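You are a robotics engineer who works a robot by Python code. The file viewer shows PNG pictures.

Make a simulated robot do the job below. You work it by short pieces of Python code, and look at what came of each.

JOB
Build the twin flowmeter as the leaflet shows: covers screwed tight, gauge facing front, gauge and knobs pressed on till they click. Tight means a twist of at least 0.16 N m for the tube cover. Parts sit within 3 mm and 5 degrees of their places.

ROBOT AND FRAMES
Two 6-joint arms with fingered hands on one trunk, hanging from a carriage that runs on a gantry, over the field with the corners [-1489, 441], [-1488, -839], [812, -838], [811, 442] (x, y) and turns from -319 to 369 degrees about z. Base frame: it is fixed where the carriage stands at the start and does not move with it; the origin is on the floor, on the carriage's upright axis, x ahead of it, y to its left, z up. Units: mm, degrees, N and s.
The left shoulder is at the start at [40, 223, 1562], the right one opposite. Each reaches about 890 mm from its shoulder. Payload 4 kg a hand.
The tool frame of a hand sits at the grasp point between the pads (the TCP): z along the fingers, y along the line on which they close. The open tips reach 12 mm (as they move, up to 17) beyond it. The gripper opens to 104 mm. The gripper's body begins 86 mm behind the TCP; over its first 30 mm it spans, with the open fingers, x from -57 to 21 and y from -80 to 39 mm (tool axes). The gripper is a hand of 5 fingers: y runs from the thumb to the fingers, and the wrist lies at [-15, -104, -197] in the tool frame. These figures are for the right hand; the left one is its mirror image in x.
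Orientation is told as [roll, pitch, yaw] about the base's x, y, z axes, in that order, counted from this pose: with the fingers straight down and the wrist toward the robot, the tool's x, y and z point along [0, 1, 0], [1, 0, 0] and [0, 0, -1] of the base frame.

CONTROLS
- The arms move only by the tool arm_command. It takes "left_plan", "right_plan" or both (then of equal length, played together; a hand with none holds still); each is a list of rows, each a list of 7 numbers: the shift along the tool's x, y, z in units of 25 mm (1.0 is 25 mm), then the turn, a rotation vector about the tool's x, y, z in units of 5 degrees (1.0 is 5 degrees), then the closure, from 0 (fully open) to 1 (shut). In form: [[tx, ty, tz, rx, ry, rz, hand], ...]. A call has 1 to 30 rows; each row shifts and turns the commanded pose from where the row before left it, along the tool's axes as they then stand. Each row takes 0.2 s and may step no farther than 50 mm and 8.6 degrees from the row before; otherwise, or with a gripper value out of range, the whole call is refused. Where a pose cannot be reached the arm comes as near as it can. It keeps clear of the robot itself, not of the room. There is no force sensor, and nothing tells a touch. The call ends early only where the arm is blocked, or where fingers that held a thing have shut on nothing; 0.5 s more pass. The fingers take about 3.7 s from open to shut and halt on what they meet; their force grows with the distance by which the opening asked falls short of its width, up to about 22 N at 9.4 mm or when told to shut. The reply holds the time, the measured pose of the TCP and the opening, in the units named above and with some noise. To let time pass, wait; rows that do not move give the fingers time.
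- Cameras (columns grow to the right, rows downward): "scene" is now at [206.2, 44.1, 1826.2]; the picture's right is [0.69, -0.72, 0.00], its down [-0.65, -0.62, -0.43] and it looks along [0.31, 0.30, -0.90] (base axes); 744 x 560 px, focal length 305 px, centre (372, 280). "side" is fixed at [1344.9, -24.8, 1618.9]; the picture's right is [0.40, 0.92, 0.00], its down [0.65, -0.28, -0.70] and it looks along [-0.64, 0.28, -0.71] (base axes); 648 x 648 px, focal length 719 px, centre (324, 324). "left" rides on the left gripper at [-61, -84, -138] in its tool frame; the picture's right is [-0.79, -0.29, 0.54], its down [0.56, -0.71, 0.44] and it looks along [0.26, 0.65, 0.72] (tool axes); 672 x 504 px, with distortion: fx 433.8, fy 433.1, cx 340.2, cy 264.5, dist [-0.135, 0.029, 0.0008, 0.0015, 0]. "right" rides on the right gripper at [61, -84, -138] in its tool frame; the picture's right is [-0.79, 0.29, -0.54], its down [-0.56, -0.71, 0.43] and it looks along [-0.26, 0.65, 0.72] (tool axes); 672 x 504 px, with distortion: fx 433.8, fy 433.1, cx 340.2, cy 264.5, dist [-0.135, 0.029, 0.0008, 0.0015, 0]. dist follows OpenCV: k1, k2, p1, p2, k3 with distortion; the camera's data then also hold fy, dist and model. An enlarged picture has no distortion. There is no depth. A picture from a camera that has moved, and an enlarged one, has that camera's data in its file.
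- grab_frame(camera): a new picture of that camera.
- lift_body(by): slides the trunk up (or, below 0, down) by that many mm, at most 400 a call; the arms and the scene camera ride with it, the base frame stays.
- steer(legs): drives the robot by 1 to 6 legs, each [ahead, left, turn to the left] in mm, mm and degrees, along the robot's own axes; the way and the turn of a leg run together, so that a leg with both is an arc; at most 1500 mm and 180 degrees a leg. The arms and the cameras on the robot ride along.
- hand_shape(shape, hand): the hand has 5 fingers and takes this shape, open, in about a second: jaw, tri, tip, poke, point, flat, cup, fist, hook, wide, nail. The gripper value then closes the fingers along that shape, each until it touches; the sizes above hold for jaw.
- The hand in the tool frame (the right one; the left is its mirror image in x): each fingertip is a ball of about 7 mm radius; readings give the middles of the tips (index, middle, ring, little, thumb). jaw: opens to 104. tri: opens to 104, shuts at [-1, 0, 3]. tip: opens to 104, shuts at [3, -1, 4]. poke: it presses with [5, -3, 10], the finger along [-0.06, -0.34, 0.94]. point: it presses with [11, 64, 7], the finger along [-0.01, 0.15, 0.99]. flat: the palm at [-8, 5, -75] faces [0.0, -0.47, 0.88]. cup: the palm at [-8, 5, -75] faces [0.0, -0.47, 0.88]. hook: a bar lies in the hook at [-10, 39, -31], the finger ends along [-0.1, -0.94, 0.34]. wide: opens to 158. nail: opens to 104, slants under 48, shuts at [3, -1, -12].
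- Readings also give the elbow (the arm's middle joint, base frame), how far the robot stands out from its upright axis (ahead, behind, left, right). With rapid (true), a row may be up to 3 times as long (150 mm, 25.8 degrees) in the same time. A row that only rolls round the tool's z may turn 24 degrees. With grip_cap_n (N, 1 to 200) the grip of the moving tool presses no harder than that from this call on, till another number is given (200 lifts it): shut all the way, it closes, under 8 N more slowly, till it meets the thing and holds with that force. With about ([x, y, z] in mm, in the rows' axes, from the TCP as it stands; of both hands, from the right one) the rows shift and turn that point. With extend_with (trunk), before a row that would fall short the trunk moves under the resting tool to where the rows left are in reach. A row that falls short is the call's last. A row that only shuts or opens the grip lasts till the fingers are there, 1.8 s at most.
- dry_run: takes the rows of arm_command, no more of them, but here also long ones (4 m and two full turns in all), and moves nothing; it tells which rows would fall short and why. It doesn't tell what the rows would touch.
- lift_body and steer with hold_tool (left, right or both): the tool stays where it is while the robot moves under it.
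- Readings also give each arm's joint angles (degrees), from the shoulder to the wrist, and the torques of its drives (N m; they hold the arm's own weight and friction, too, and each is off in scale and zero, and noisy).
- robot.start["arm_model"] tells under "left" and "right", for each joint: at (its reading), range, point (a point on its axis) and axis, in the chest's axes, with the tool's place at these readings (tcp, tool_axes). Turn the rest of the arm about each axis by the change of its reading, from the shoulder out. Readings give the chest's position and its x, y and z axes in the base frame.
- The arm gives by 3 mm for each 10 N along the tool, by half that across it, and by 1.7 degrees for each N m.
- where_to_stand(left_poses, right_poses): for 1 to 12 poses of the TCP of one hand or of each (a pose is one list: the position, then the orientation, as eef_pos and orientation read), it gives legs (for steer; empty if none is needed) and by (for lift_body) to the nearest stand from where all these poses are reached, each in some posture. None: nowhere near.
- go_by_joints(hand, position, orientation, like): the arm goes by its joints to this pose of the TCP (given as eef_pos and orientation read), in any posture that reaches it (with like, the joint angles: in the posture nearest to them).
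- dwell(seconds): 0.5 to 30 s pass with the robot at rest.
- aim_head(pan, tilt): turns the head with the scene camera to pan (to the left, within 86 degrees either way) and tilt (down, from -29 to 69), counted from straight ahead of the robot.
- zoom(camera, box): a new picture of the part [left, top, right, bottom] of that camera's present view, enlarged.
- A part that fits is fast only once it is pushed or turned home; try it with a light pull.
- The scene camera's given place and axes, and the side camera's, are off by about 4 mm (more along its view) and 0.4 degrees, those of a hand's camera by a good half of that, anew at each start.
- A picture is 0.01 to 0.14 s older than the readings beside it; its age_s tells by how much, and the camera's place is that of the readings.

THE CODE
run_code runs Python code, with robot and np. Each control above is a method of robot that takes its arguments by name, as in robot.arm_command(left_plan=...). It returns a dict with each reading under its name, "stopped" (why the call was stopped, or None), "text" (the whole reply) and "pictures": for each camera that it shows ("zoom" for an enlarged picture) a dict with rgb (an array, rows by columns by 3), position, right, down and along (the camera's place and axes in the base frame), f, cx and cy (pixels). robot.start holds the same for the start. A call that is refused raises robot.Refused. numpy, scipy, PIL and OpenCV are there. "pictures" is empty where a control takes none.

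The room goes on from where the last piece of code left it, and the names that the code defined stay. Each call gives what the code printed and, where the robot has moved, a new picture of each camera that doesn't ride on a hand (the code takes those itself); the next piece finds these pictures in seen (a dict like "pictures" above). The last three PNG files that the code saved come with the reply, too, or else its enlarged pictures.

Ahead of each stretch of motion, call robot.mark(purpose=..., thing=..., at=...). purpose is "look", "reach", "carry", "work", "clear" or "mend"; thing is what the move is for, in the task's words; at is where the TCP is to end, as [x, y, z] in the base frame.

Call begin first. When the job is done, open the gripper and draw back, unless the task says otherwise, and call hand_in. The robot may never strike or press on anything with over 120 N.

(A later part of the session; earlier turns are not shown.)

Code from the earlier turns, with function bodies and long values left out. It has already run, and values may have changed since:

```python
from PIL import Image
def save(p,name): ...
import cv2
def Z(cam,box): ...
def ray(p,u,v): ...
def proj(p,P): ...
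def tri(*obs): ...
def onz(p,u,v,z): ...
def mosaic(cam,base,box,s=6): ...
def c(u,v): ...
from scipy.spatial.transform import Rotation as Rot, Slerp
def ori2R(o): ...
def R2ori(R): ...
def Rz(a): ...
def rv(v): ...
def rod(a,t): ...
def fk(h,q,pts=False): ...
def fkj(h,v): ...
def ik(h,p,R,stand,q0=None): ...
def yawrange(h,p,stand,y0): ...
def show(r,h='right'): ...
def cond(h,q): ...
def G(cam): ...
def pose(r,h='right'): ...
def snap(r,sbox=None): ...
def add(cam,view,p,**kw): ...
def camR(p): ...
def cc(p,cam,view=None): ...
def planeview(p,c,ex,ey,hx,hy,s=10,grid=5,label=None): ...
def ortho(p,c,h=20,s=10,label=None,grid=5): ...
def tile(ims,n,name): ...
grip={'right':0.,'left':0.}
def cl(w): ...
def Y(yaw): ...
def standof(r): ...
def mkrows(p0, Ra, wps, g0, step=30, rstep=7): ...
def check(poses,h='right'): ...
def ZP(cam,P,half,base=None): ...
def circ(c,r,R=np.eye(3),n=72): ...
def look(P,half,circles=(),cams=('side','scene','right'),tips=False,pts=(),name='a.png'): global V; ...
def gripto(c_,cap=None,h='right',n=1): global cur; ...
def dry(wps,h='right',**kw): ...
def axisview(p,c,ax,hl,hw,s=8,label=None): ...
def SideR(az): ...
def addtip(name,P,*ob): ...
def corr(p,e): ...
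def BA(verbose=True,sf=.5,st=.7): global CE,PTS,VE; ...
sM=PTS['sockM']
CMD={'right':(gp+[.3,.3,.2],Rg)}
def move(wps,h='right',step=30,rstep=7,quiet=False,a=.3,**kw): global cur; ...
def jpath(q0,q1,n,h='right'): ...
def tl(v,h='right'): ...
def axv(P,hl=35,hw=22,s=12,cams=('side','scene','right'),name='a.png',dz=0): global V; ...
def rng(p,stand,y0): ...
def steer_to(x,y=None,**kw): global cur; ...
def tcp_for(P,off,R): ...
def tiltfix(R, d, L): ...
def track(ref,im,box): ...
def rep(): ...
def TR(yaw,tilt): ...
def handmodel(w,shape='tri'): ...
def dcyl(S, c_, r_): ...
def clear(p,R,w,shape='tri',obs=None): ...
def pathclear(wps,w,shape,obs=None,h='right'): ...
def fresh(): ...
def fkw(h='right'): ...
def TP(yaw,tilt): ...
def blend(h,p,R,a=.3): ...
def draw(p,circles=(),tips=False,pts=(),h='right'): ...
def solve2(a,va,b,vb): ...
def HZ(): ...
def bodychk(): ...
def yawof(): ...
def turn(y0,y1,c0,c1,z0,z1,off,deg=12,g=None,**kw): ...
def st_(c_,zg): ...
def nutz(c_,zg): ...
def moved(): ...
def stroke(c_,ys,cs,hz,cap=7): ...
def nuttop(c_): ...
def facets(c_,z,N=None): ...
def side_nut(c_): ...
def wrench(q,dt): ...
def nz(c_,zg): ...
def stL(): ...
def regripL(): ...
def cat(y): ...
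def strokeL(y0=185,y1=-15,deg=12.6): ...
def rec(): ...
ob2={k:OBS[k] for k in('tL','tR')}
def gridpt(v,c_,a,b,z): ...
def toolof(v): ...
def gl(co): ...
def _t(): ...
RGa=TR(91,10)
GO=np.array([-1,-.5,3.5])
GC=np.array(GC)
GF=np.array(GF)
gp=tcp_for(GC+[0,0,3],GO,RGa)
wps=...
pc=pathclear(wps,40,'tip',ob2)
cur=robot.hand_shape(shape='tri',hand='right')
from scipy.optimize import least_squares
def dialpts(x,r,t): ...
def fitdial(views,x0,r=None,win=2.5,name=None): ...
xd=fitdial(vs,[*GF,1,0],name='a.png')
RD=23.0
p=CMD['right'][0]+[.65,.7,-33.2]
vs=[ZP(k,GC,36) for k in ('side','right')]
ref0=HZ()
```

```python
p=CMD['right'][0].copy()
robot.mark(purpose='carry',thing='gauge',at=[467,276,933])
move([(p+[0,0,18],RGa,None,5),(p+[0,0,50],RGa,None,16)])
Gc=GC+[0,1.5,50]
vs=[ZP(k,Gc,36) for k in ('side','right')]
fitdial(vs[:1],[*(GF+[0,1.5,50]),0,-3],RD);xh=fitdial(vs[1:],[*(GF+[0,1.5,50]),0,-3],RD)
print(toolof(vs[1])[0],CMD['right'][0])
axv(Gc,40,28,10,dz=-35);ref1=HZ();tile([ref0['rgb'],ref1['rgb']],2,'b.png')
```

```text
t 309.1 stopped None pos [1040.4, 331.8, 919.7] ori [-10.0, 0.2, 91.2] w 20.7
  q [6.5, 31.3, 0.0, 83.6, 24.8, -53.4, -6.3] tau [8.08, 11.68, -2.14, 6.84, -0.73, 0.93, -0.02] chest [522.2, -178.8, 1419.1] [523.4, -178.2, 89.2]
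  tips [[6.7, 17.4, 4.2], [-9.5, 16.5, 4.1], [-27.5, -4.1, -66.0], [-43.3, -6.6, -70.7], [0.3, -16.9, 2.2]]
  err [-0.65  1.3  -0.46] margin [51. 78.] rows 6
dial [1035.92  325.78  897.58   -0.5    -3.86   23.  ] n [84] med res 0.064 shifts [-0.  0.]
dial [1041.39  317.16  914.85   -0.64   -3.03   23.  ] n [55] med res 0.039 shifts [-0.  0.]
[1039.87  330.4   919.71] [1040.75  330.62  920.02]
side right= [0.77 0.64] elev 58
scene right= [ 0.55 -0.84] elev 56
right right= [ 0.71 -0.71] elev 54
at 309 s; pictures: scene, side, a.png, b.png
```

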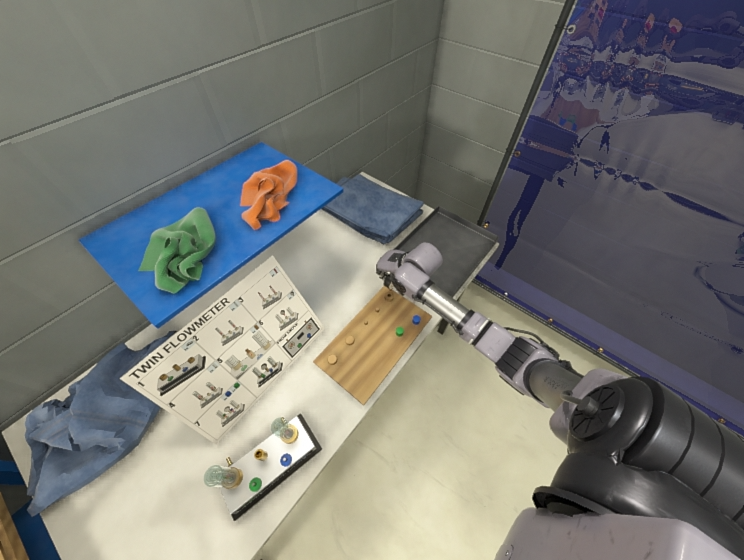

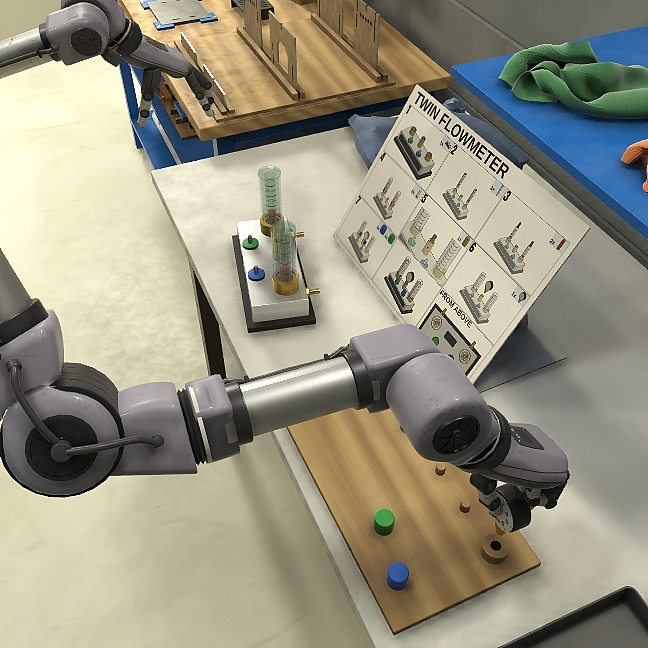

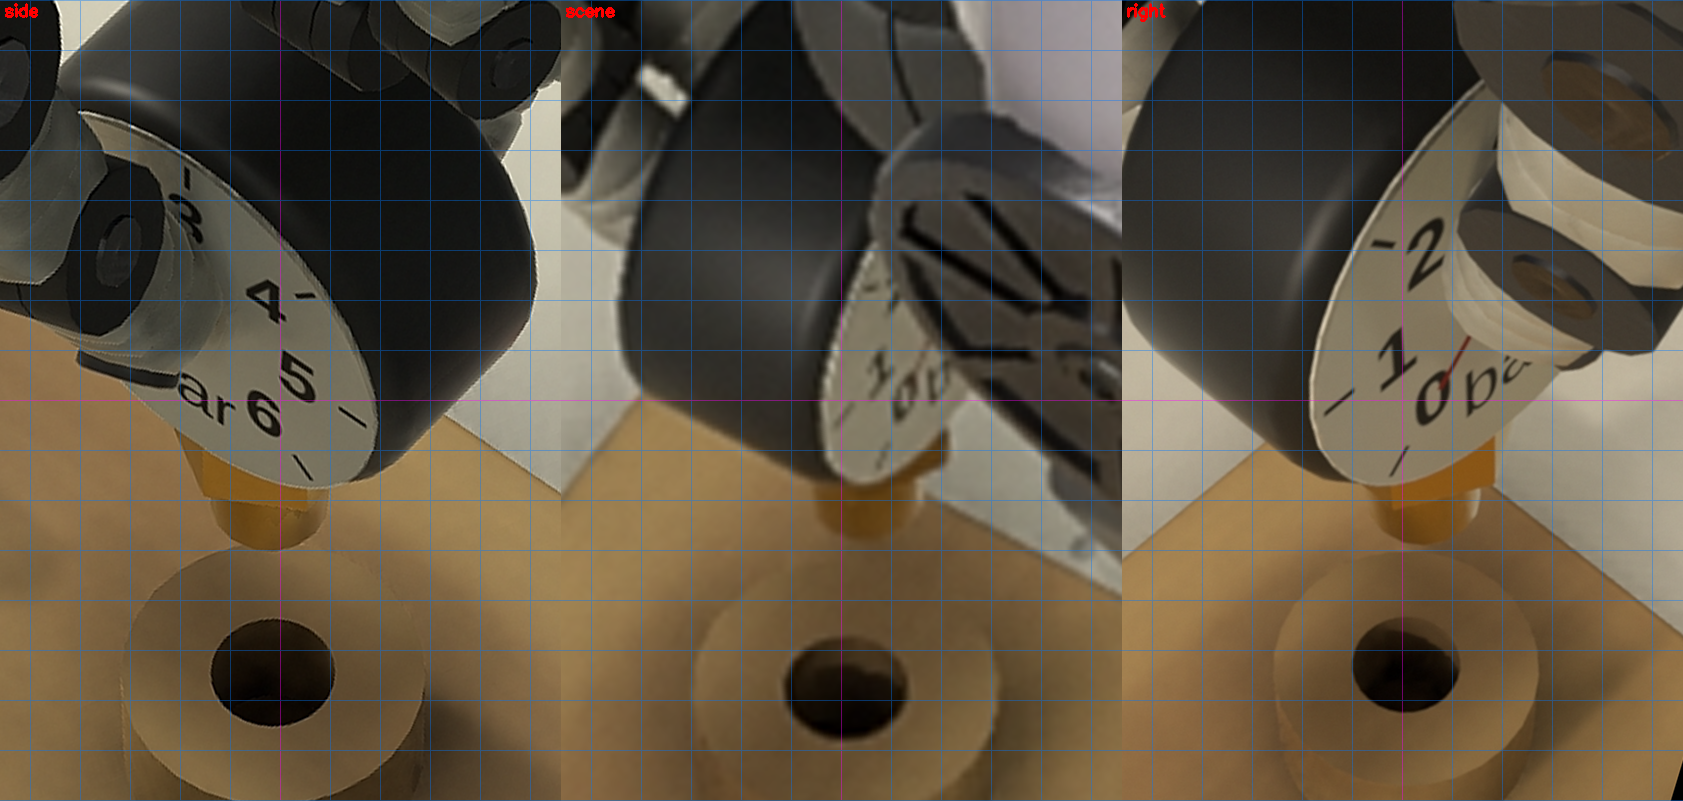

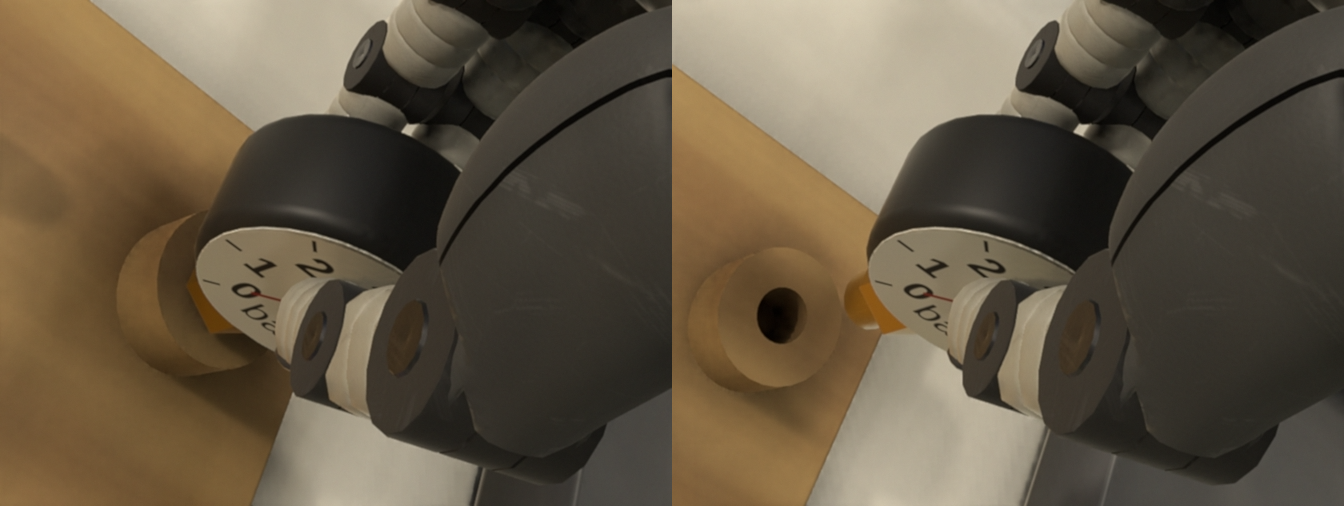

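```python
Rg_=Rot.from_euler('yxz',[-.6,-2.55,-.5],degrees=True).as_matrix()
RGb=Rot.from_euler('z',-12.4,degrees=True).as_matrix()@Rg_.T@RGa
GT=RGa.T@(np.array([1043.1,328.7,861.3])-[1040.5,330.8,919.9])
tgt=tcp_for(sM+[0,0,5],GT,RGb);print(tgt,GT)
p=CMD['right'][0].copy();dx=standof(cur)[0]-140
move([(p+[-40,-8,70],None,None,27),([tgt[0]+dx,tgt[1],1048],RGb,None,28)])
assert cur['right_gripper_width']>17
steer_to(140,-178)
assert cur['right_gripper_width']>17
wps=[(np.r_[tgt[:2],1034],RGb,None,15),(tgt+[0,0,15],RGb,None,18),(tgt,RGb,None,7)]
pc=pathclear(wps,22,'tri',ob2);print(pc);assert min(pc.values())>8
move(wps)
axv(sM,30,25,12,dz=10)
Gn=sM+[0,0,58.];fn=np.array([np.cos(np.radians(257.6)),np.sin(np.radians(257.6)),0])
vs=[ZP(k,Gn,36) for k in ('scene','right')]
xh=fitdial(vs[1:],[*(Gn+13*fn),-12.4,-1],RD)
ref1=HZ();tile([ref0['rgb'],ref1['rgb']],2,'b.png')
```

```text
[466.79 275.04 949.89] [ 7.65 -2.15 58.15]
t 312.4 stopped None pos [848.1, 277.2, 1047.8] ori [-9.2, -2.7, 78.8] w 20.7
  q [2.5, 0.1, 0.0, 122.1, -14.1, -86.3, 3.8] tau [7.04, 0.58, -2.16, 7.2, -0.74, 1.01, -0.01] chest [522.1, -178.7, 1419.1] [523.4, -178.3, 89.2]
  tips [[6.7, 17.4, 4.2], [-9.5, 16.5, 4.1], [-27.5, -4.1, -66.0], [-43.3, -6.6, -70.7], [0.3, -16.9, 2.2]]
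  err [-0.89  2.16 -0.2 ] margin [22. 78.] rows 11
t 315.0 stopped None pos [462.5, 277.4, 1048.2] ori [-9.2, -2.7, 78.8] w 20.7
  q [2.5, 0.1, 0.0, 122.1, -14.1, -86.3, 3.8] tau [7.29, 1.52, -2.64, 8.01, -0.79, 1.06, -0.01] chest [137.3, -174.6, 1420.1] [136.7, -176.6, 89.5]
  tips [[6.6, 15.8, 3.8], [-9.5, 16.5, 4.1], [-27.5, -4.1, -66.0], [-43.3, -6.6, -70.7], [0.6, -18.1, 2.1]]
{'tL': 39, 'tR': 27}
t 317.9 stopped None pos [468.9, 273.0, 950.8] ori [-9.2, -2.7, 78.8] w 20.7
  q [-4.8, 1.3, 0.0, 110.0, -14.4, -67.6, 9.2] tau [5.0, 1.64, -2.88, 8.23, -0.86, 0.86, 0.04] chest [137.0, -174.6, 1420.1] [136.2, -176.6, 89.5]
  tips [[6.6, 15.8, 3.8], [-9.5, 16.5, 4.1], [-27.5, -4.1, -66.0], [-43.3, -6.6, -70.7], [0.6, -18.1, 2.1]]
  err [ 2.11 -2.04  0.91] margin [22. 79.] rows 9
side right= [0.32 0.95] elev 38
scene right= [ 0.67 -0.74] elev 65
right right= [ 0.6 -0.8] elev 55
dial [468.93 261.62 939.97 -13.49  -0.03  23.  ] n [49] med res 0.037 shifts [ 0. -0.]
at 318 s; pictures: scene, side, a.png, b.png
```

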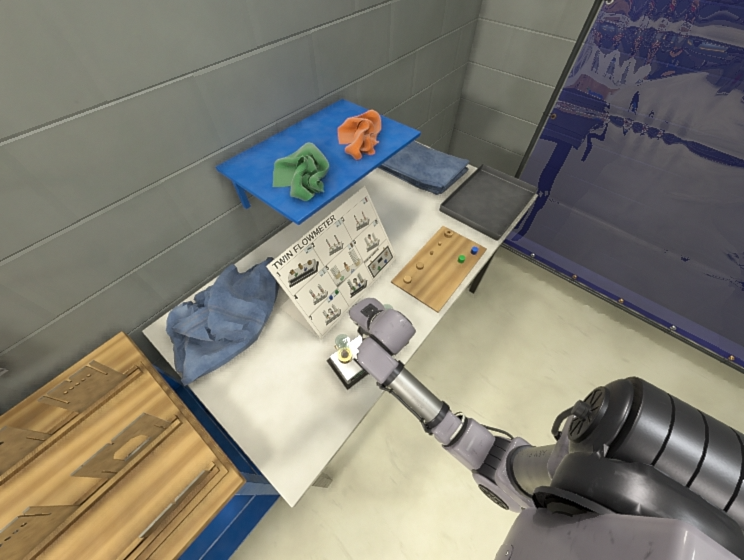

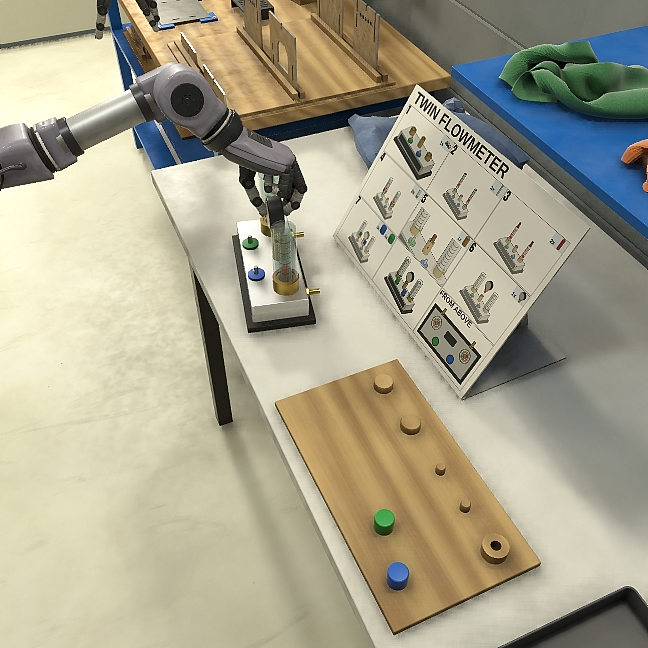

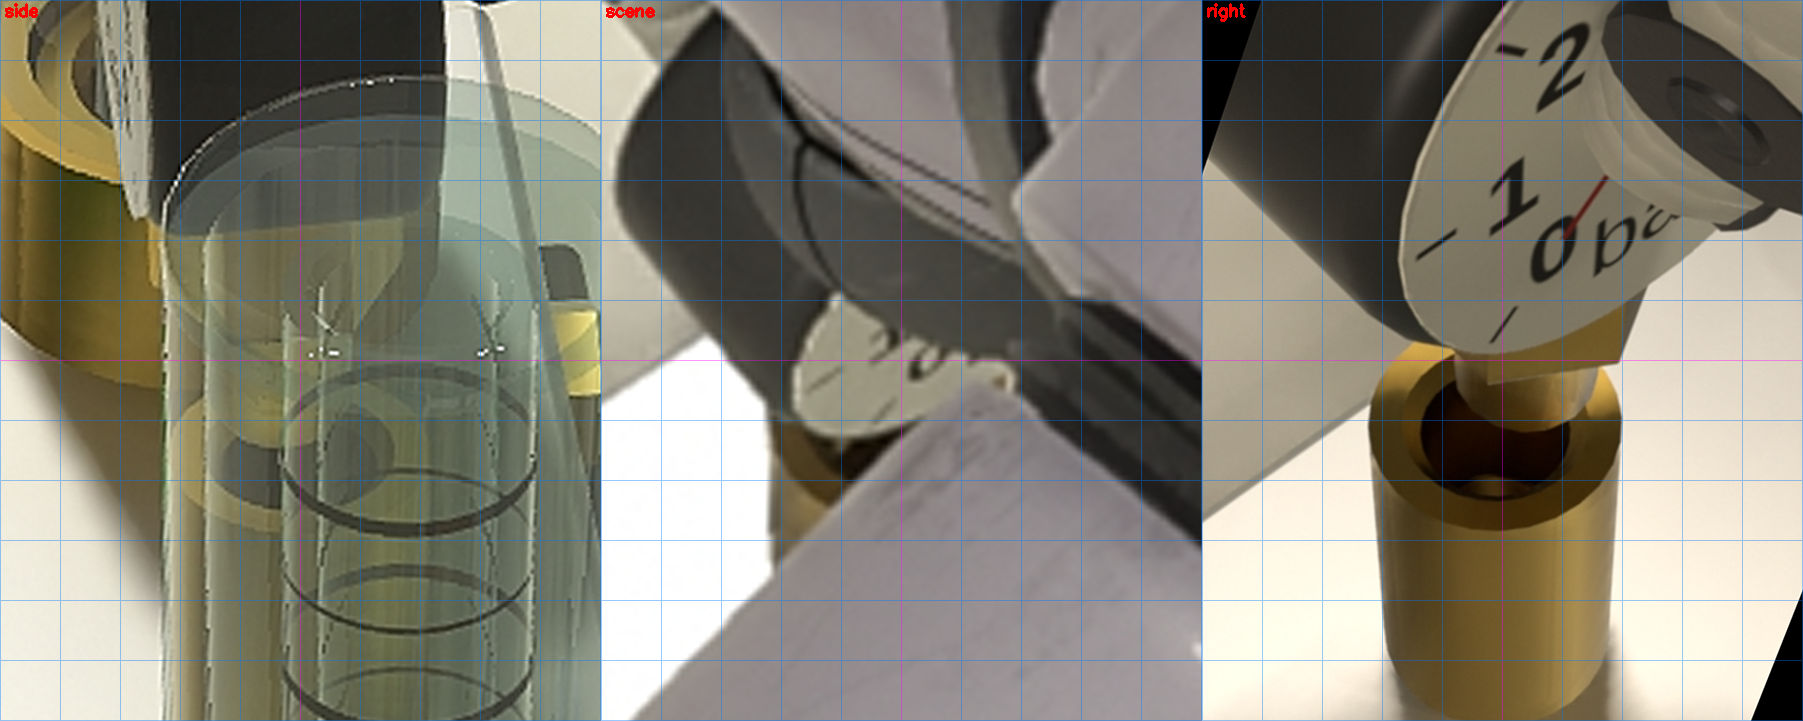

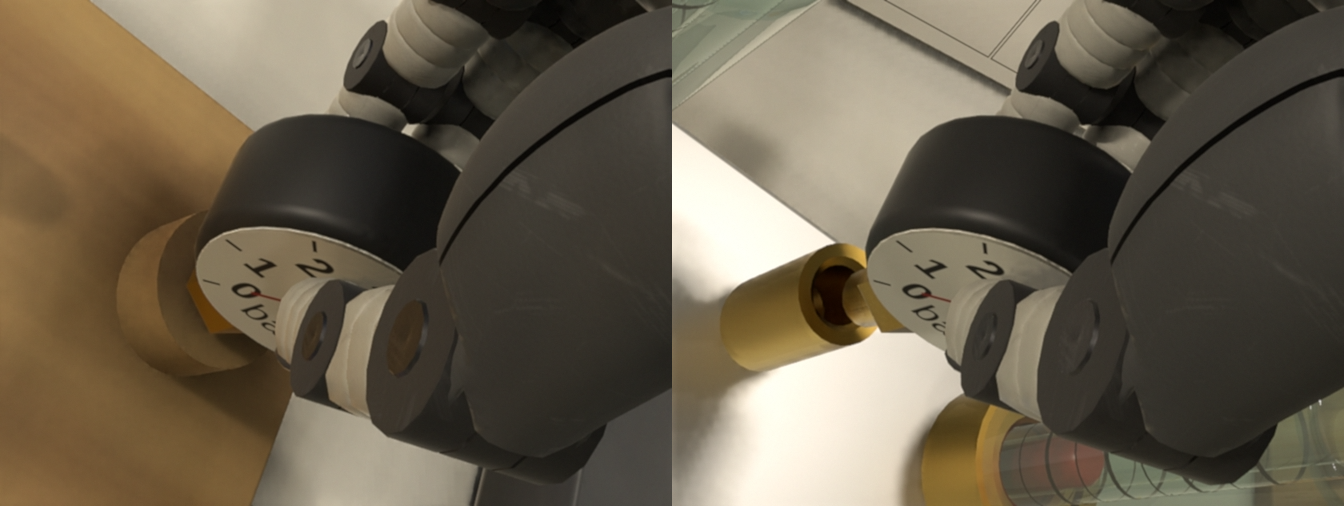

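```python
RGc=Rot.from_euler('z',.5,degrees=True).as_matrix()@CMD['right'][1]
p=CMD['right'][0]+[-1.2,2.4,0]
move([(p-[0,0,2],RGc,None,2),(p-[0,0,9],RGc,None,2.5)],a=0)
tau0=np.array(cur['right_joint torques'])
axv(sM,30,25,12,dz=10)
ref1=HZ();tile([ref0['rgb'],ref1['rgb']],2,'b.png');print(CMD['right'][0],fresh()[0])
```

```text
t 319.2 stopped None pos [466.5, 274.7, 940.7] ori [-9.3, -2.7, 79.3] w 20.7
  q [-4.8, 1.0, 0.0, 108.3, -14.4, -65.7, 9.1] tau [5.19, 1.6, -3.01, 8.24, -0.88, 1.09, 0.09] chest [136.8, -174.6, 1420.1] [136.2, -176.6, 89.5]
  tips [[6.6, 15.8, 3.8], [-9.5, 16.5, 4.1], [-27.5, -4.1, -66.0], [-43.3, -6.6, -70.7], [0.6, -18.1, 2.1]]
  err [ 0.46 -2.1  -0.36] margin [24. 93.] rows 5
side right= [0.32 0.95] elev 38
scene right= [ 0.67 -0.74] elev 65
right right= [ 0.58 -0.81] elev 54
[466.04 276.8  941.06] [465.93 274.92 940.76]
at 319 s; pictures: scene, side, a.png, b.png
```

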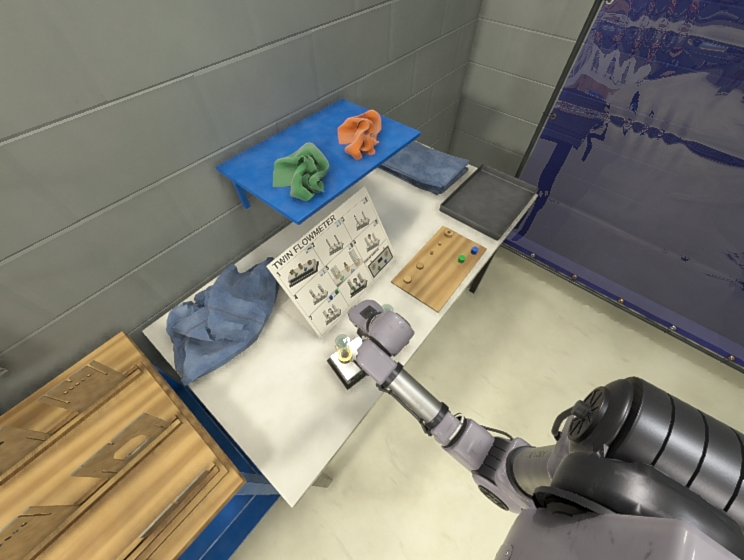

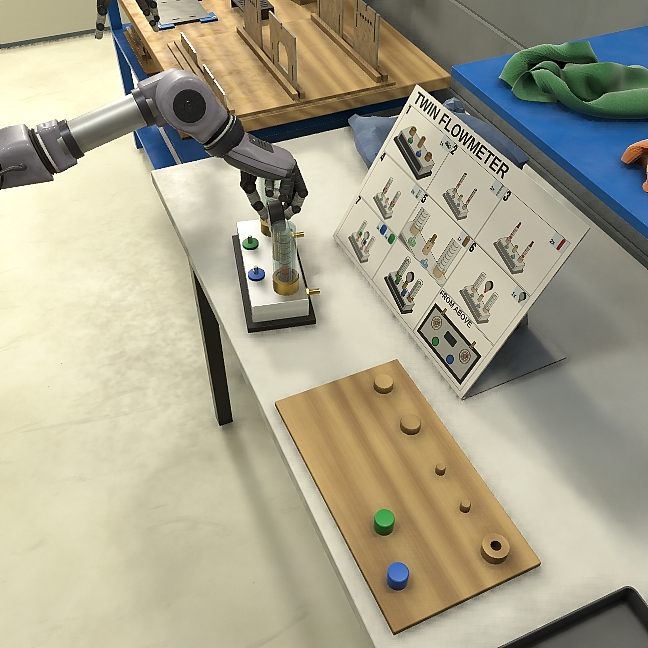

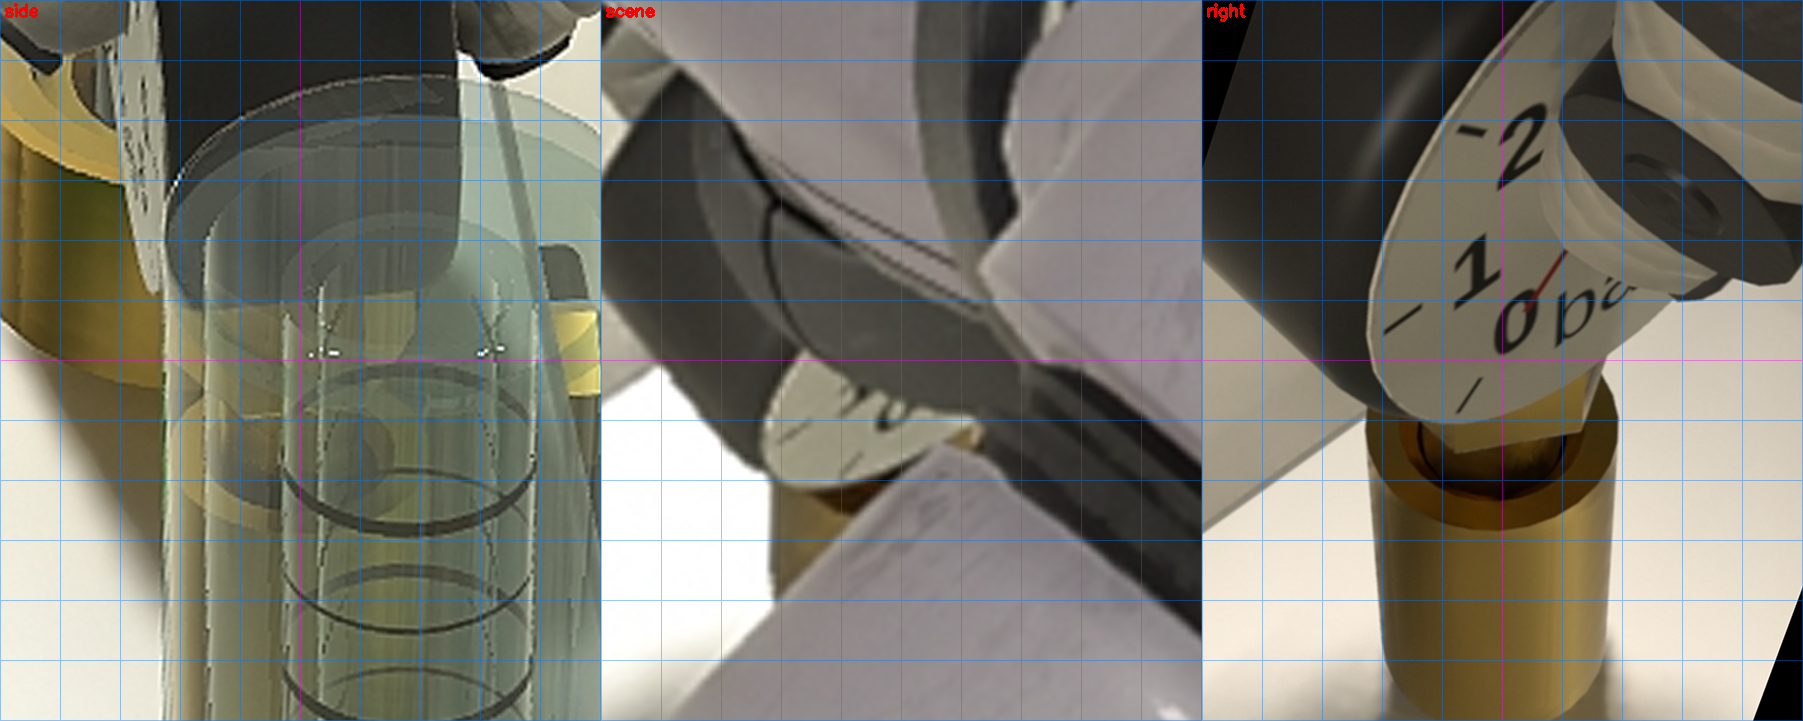

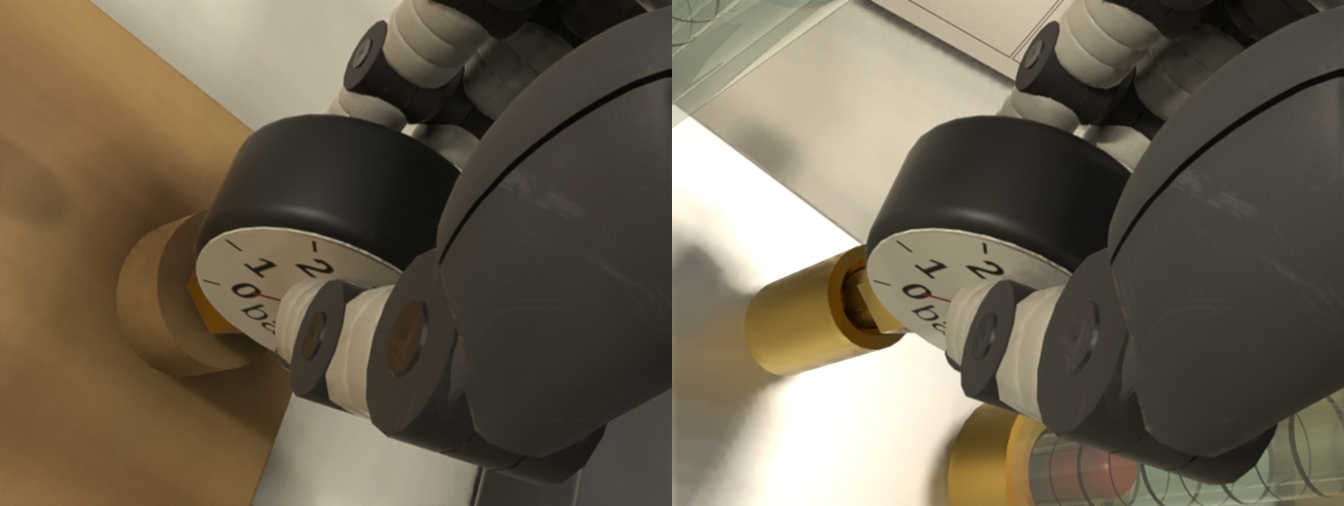

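```python
def gview(name='a.png'):
    axv(sM,38,22,12,dz=25,cams=('side','right'),name=name)
    return np.array(Image.open(name))
g0=gview()
robot.mark(purpose='work',thing='gauge',at=[466,276,930])
p=CMD['right'][0].copy()
move([(p-[0,0,10.5],RGc,cl(10),2.1)],a=0,grip_cap_n=20)
print(wrench(cur['right_joint angles'],np.array(cur['right_joint torques'])-tau0)[0])
g1=gview();tile([g0[:,:529],g1[:,:529],g1[:,529:1058]],3,'a.png')
ref2=HZ();tile([ref1['rgb'],ref2['rgb']],2,'b.png');print(CMD['right'][0],fresh()[0])
```

```text
side right= [0.32 0.95] elev 38
right right= [ 0.58 -0.81] elev 51
t 320.5 stopped None pos [466.5, 275.7, 931.3] ori [-9.3, -2.7, 79.3] w 19.2
  q [-5.0, 1.2, 0.0, 106.6, -14.5, -64.0, 9.7] tau [5.18, 0.88, -2.32, 7.47, -0.85, 0.61, 0.05] chest [136.8, -174.5, 1420.2] [136.2, -176.6, 89.5]
  tips [[6.9, 14.5, 2.8], [-10.7, 16.2, 4.0], [-27.5, -4.1, -66.0], [-43.3, -6.6, -70.7], [-1.1, -17.9, 2.9]]
  err [ 0.46 -1.1   0.74] margin [24. 93.] rows 5
[ 0.07 -1.87  0.22  0.02 -0.01 -0.01]
side right= [0.32 0.95] elev 38
right right= [ 0.59 -0.81] elev 50
[466.04 276.8  930.56] [466.45 274.58 932.13]
at 321 s; pictures: scene, side, a.png, b.png
```

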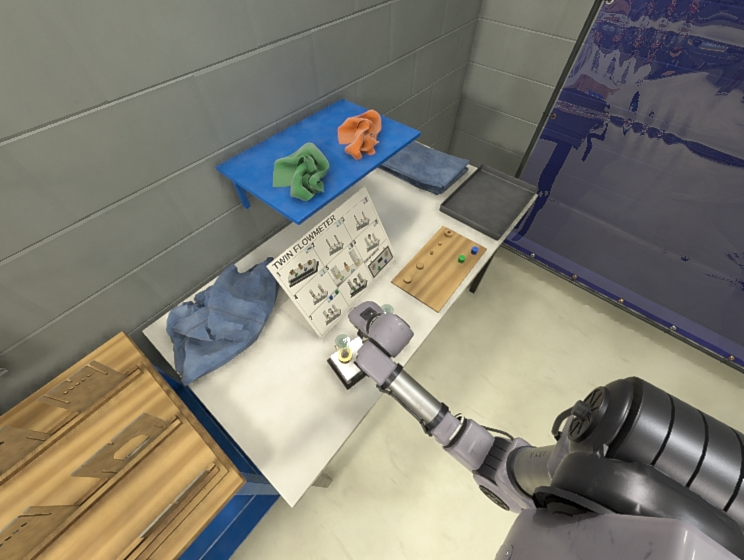

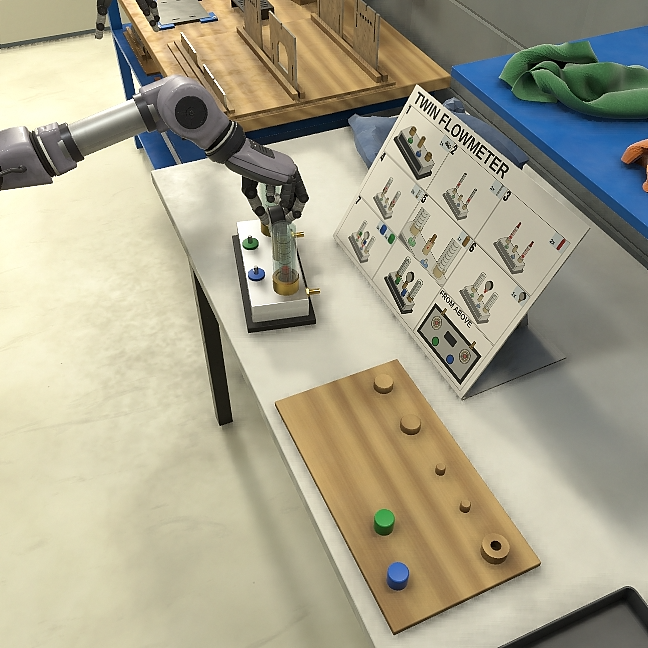

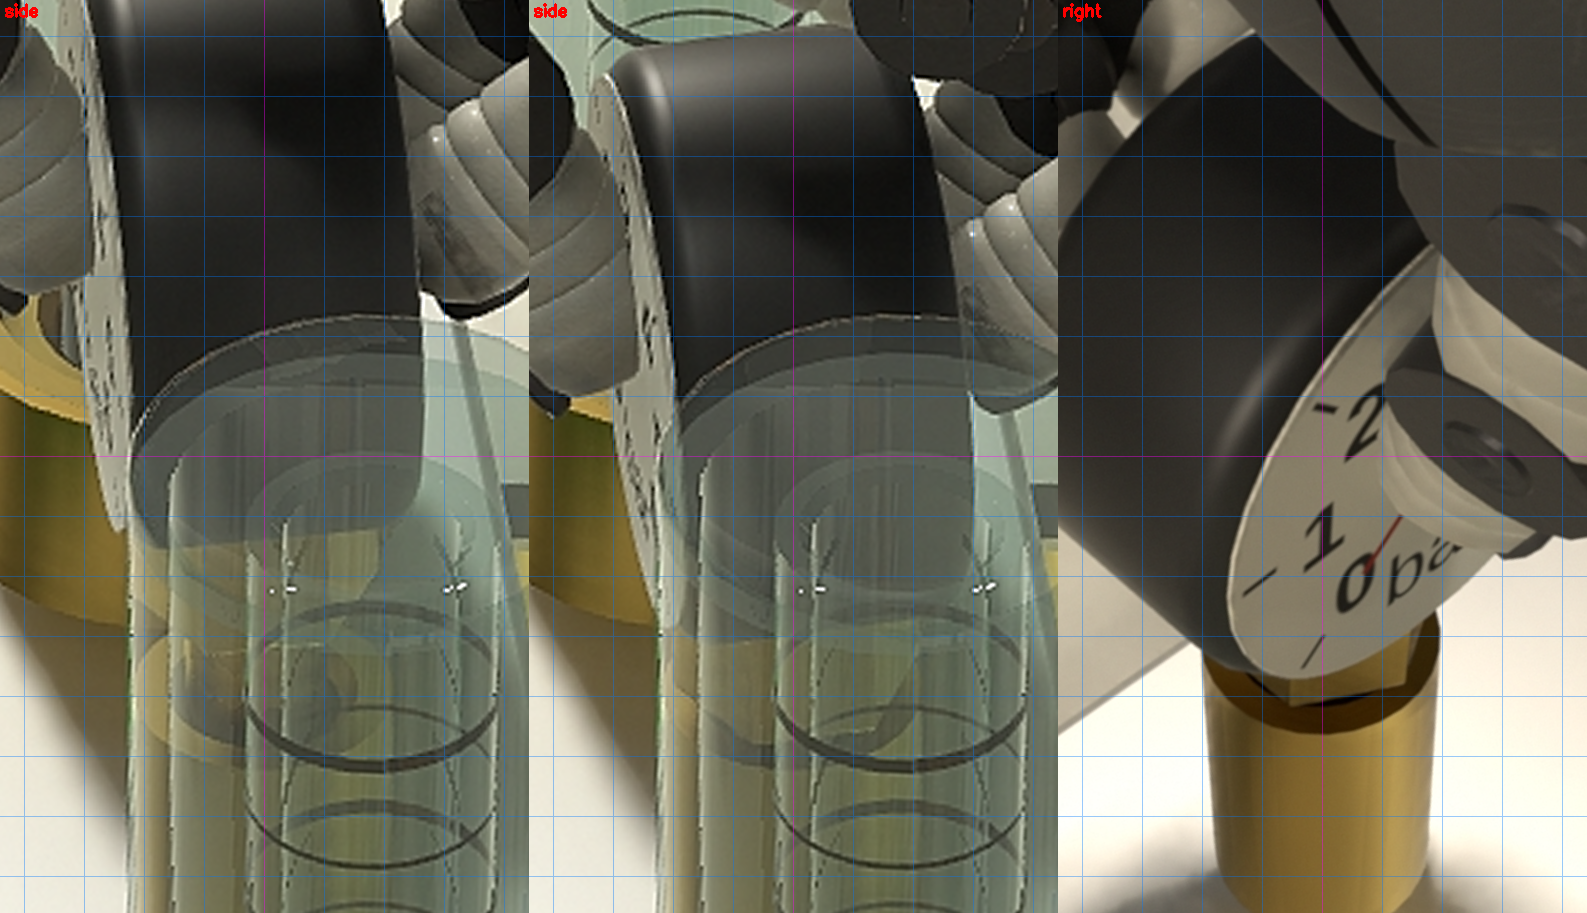

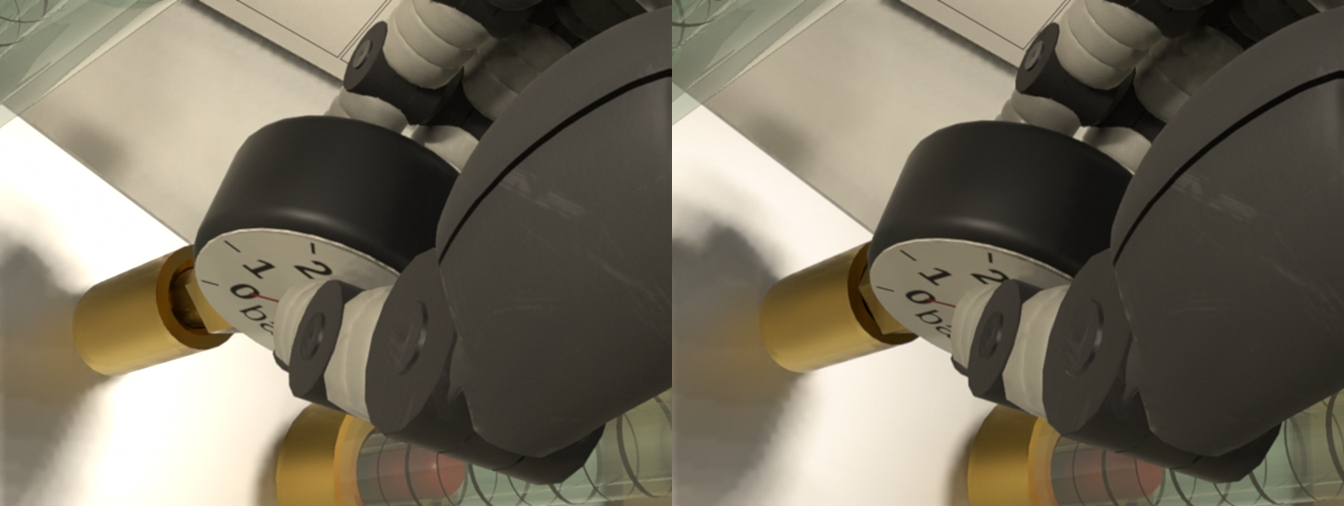

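```python
Gn=sM+[0,0,39.5]
vs=[ZP(k,Gn,36) for k in ('side','right')]
xs=fitdial(vs[:1],[*(Gn+13*fn),-11,1.5],RD,win=1.5,name='a.png');xh=fitdial(vs[1:],[*(Gn+13*fn),-11,1.5],RD,name='b.png')
for a_,b_ in (('bodyFL','bodyFR'),('bodyBL','bodyBR'),('sockL','sockR')):
    d=np.array(PTS[b_])-PTS[a_];print(np.degrees(np.arctan2(d[1],d[0])))
```

```text
dial [499.48 251.24 950.99  -8.45   1.21  23.  ] n [88] med res 0.065 shifts [-0. -0.]
dial [461.95 257.28 933.79 -10.79   1.93  23.  ] n [57] med res 0.047 shifts [-0. -0.]
-12.480523189001493
-12.577885457337622
-12.366598983760897
at 321 s; pictures: a.png, b.png
```

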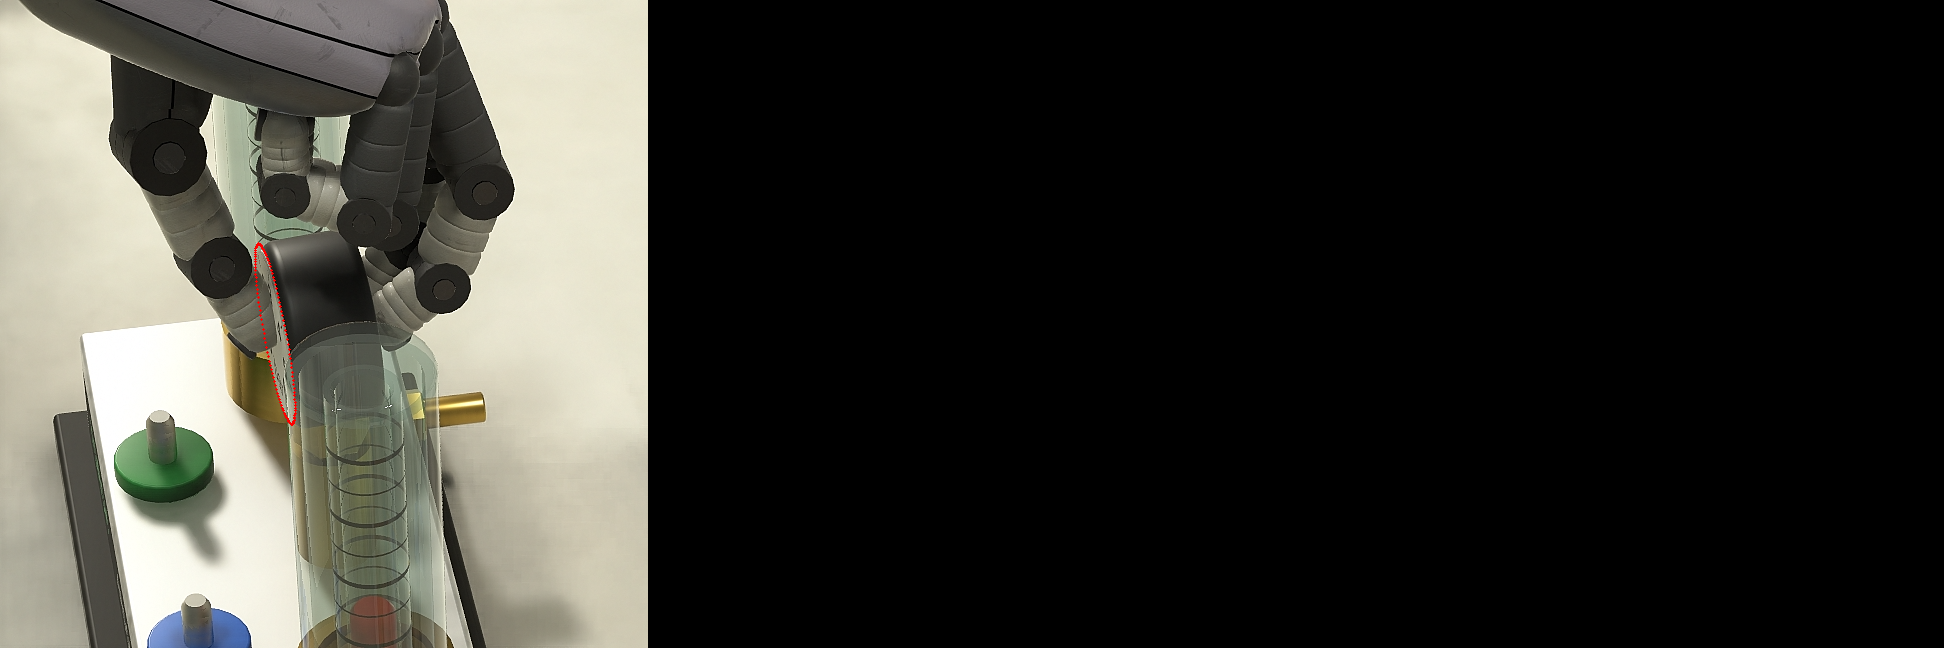

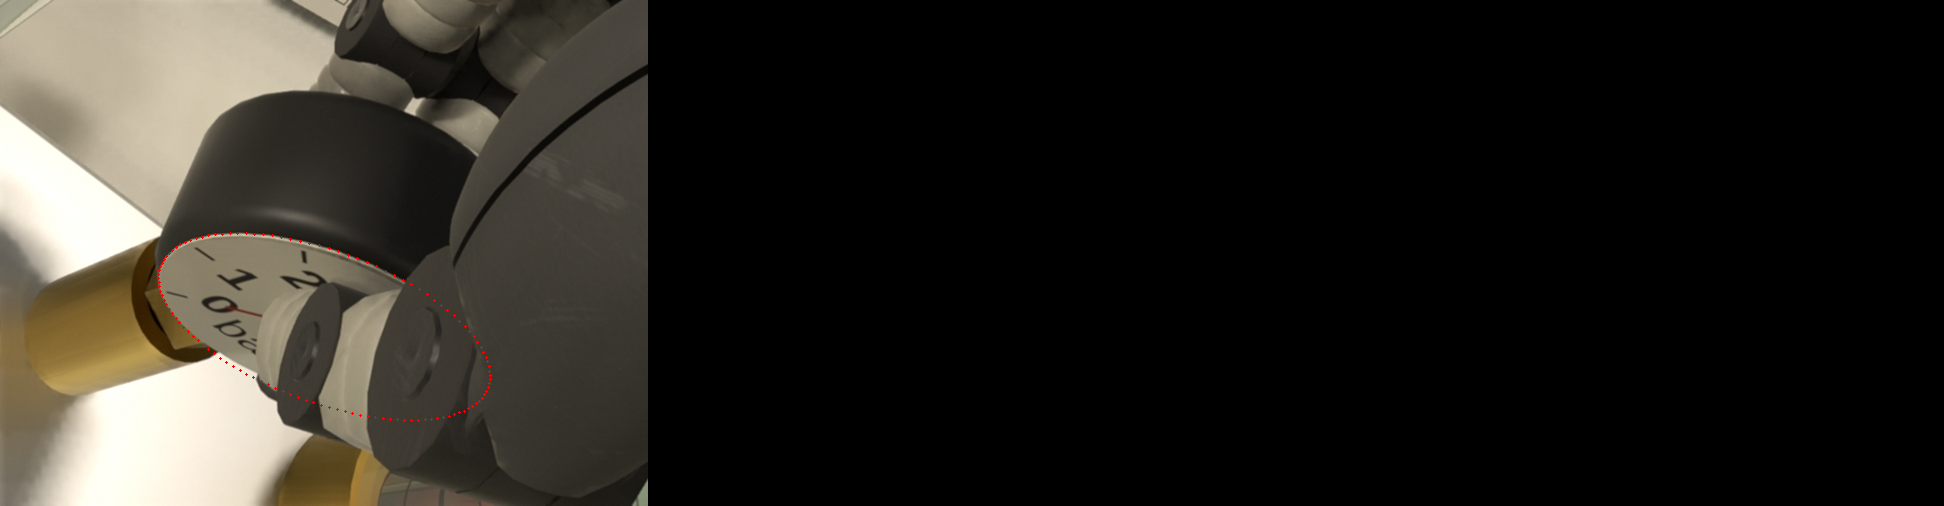

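```python
Qz=Rot.from_euler('z',-2.5,degrees=True).as_matrix();RGd=Qz@RGc
p=sM+Qz@(CMD['right'][0]-sM)-.5*fn
move([(p-[0,0,.5],RGd,None,2),(p-[0,0,4.5],RGd,None,1.4)],a=0)
print(wrench(cur['right_joint angles'],np.array(cur['right_joint torques'])-tau0)[0])
g2=gview();tile([g1[:,:529],g2[:,:529],g2[:,529:1058]],3,'a.png')
ref3=HZ();tile([ref2['rgb'],ref3['rgb']],2,'b.png');print(CMD['right'][0],fresh()[0])
```

```text
t 321.6 stopped None pos [466.4, 275.8, 929.7] ori [-9.3, -2.5, 77.0] w 19.2
  q [-4.5, 0.3, 0.0, 105.6, -16.9, -64.1, 12.0] tau [4.34, 1.23, -2.55, 4.91, -0.7, 0.08, 0.07] chest [136.7, -176.2, 1419.2] [135.0, -176.7, 89.4]
  tips [[7.0, 16.1, 2.5], [-10.7, 16.2, 4.0], [-27.5, -4.1, -66.0], [-43.3, -6.6, -70.7], [-0.9, -17.4, 2.7]]
  err [ 0.18 -1.61  3.64] margin [23. 92.] rows 4
[-0.98 -0.43  6.4   0.03 -0.01  0.12]
side right= [0.32 0.95] elev 38
right right= [ 0.55 -0.83] elev 49
[466.22 277.41 926.06] [466.81 275.4  929.18]
at 322 s; pictures: scene, side, a.png, b.png
```

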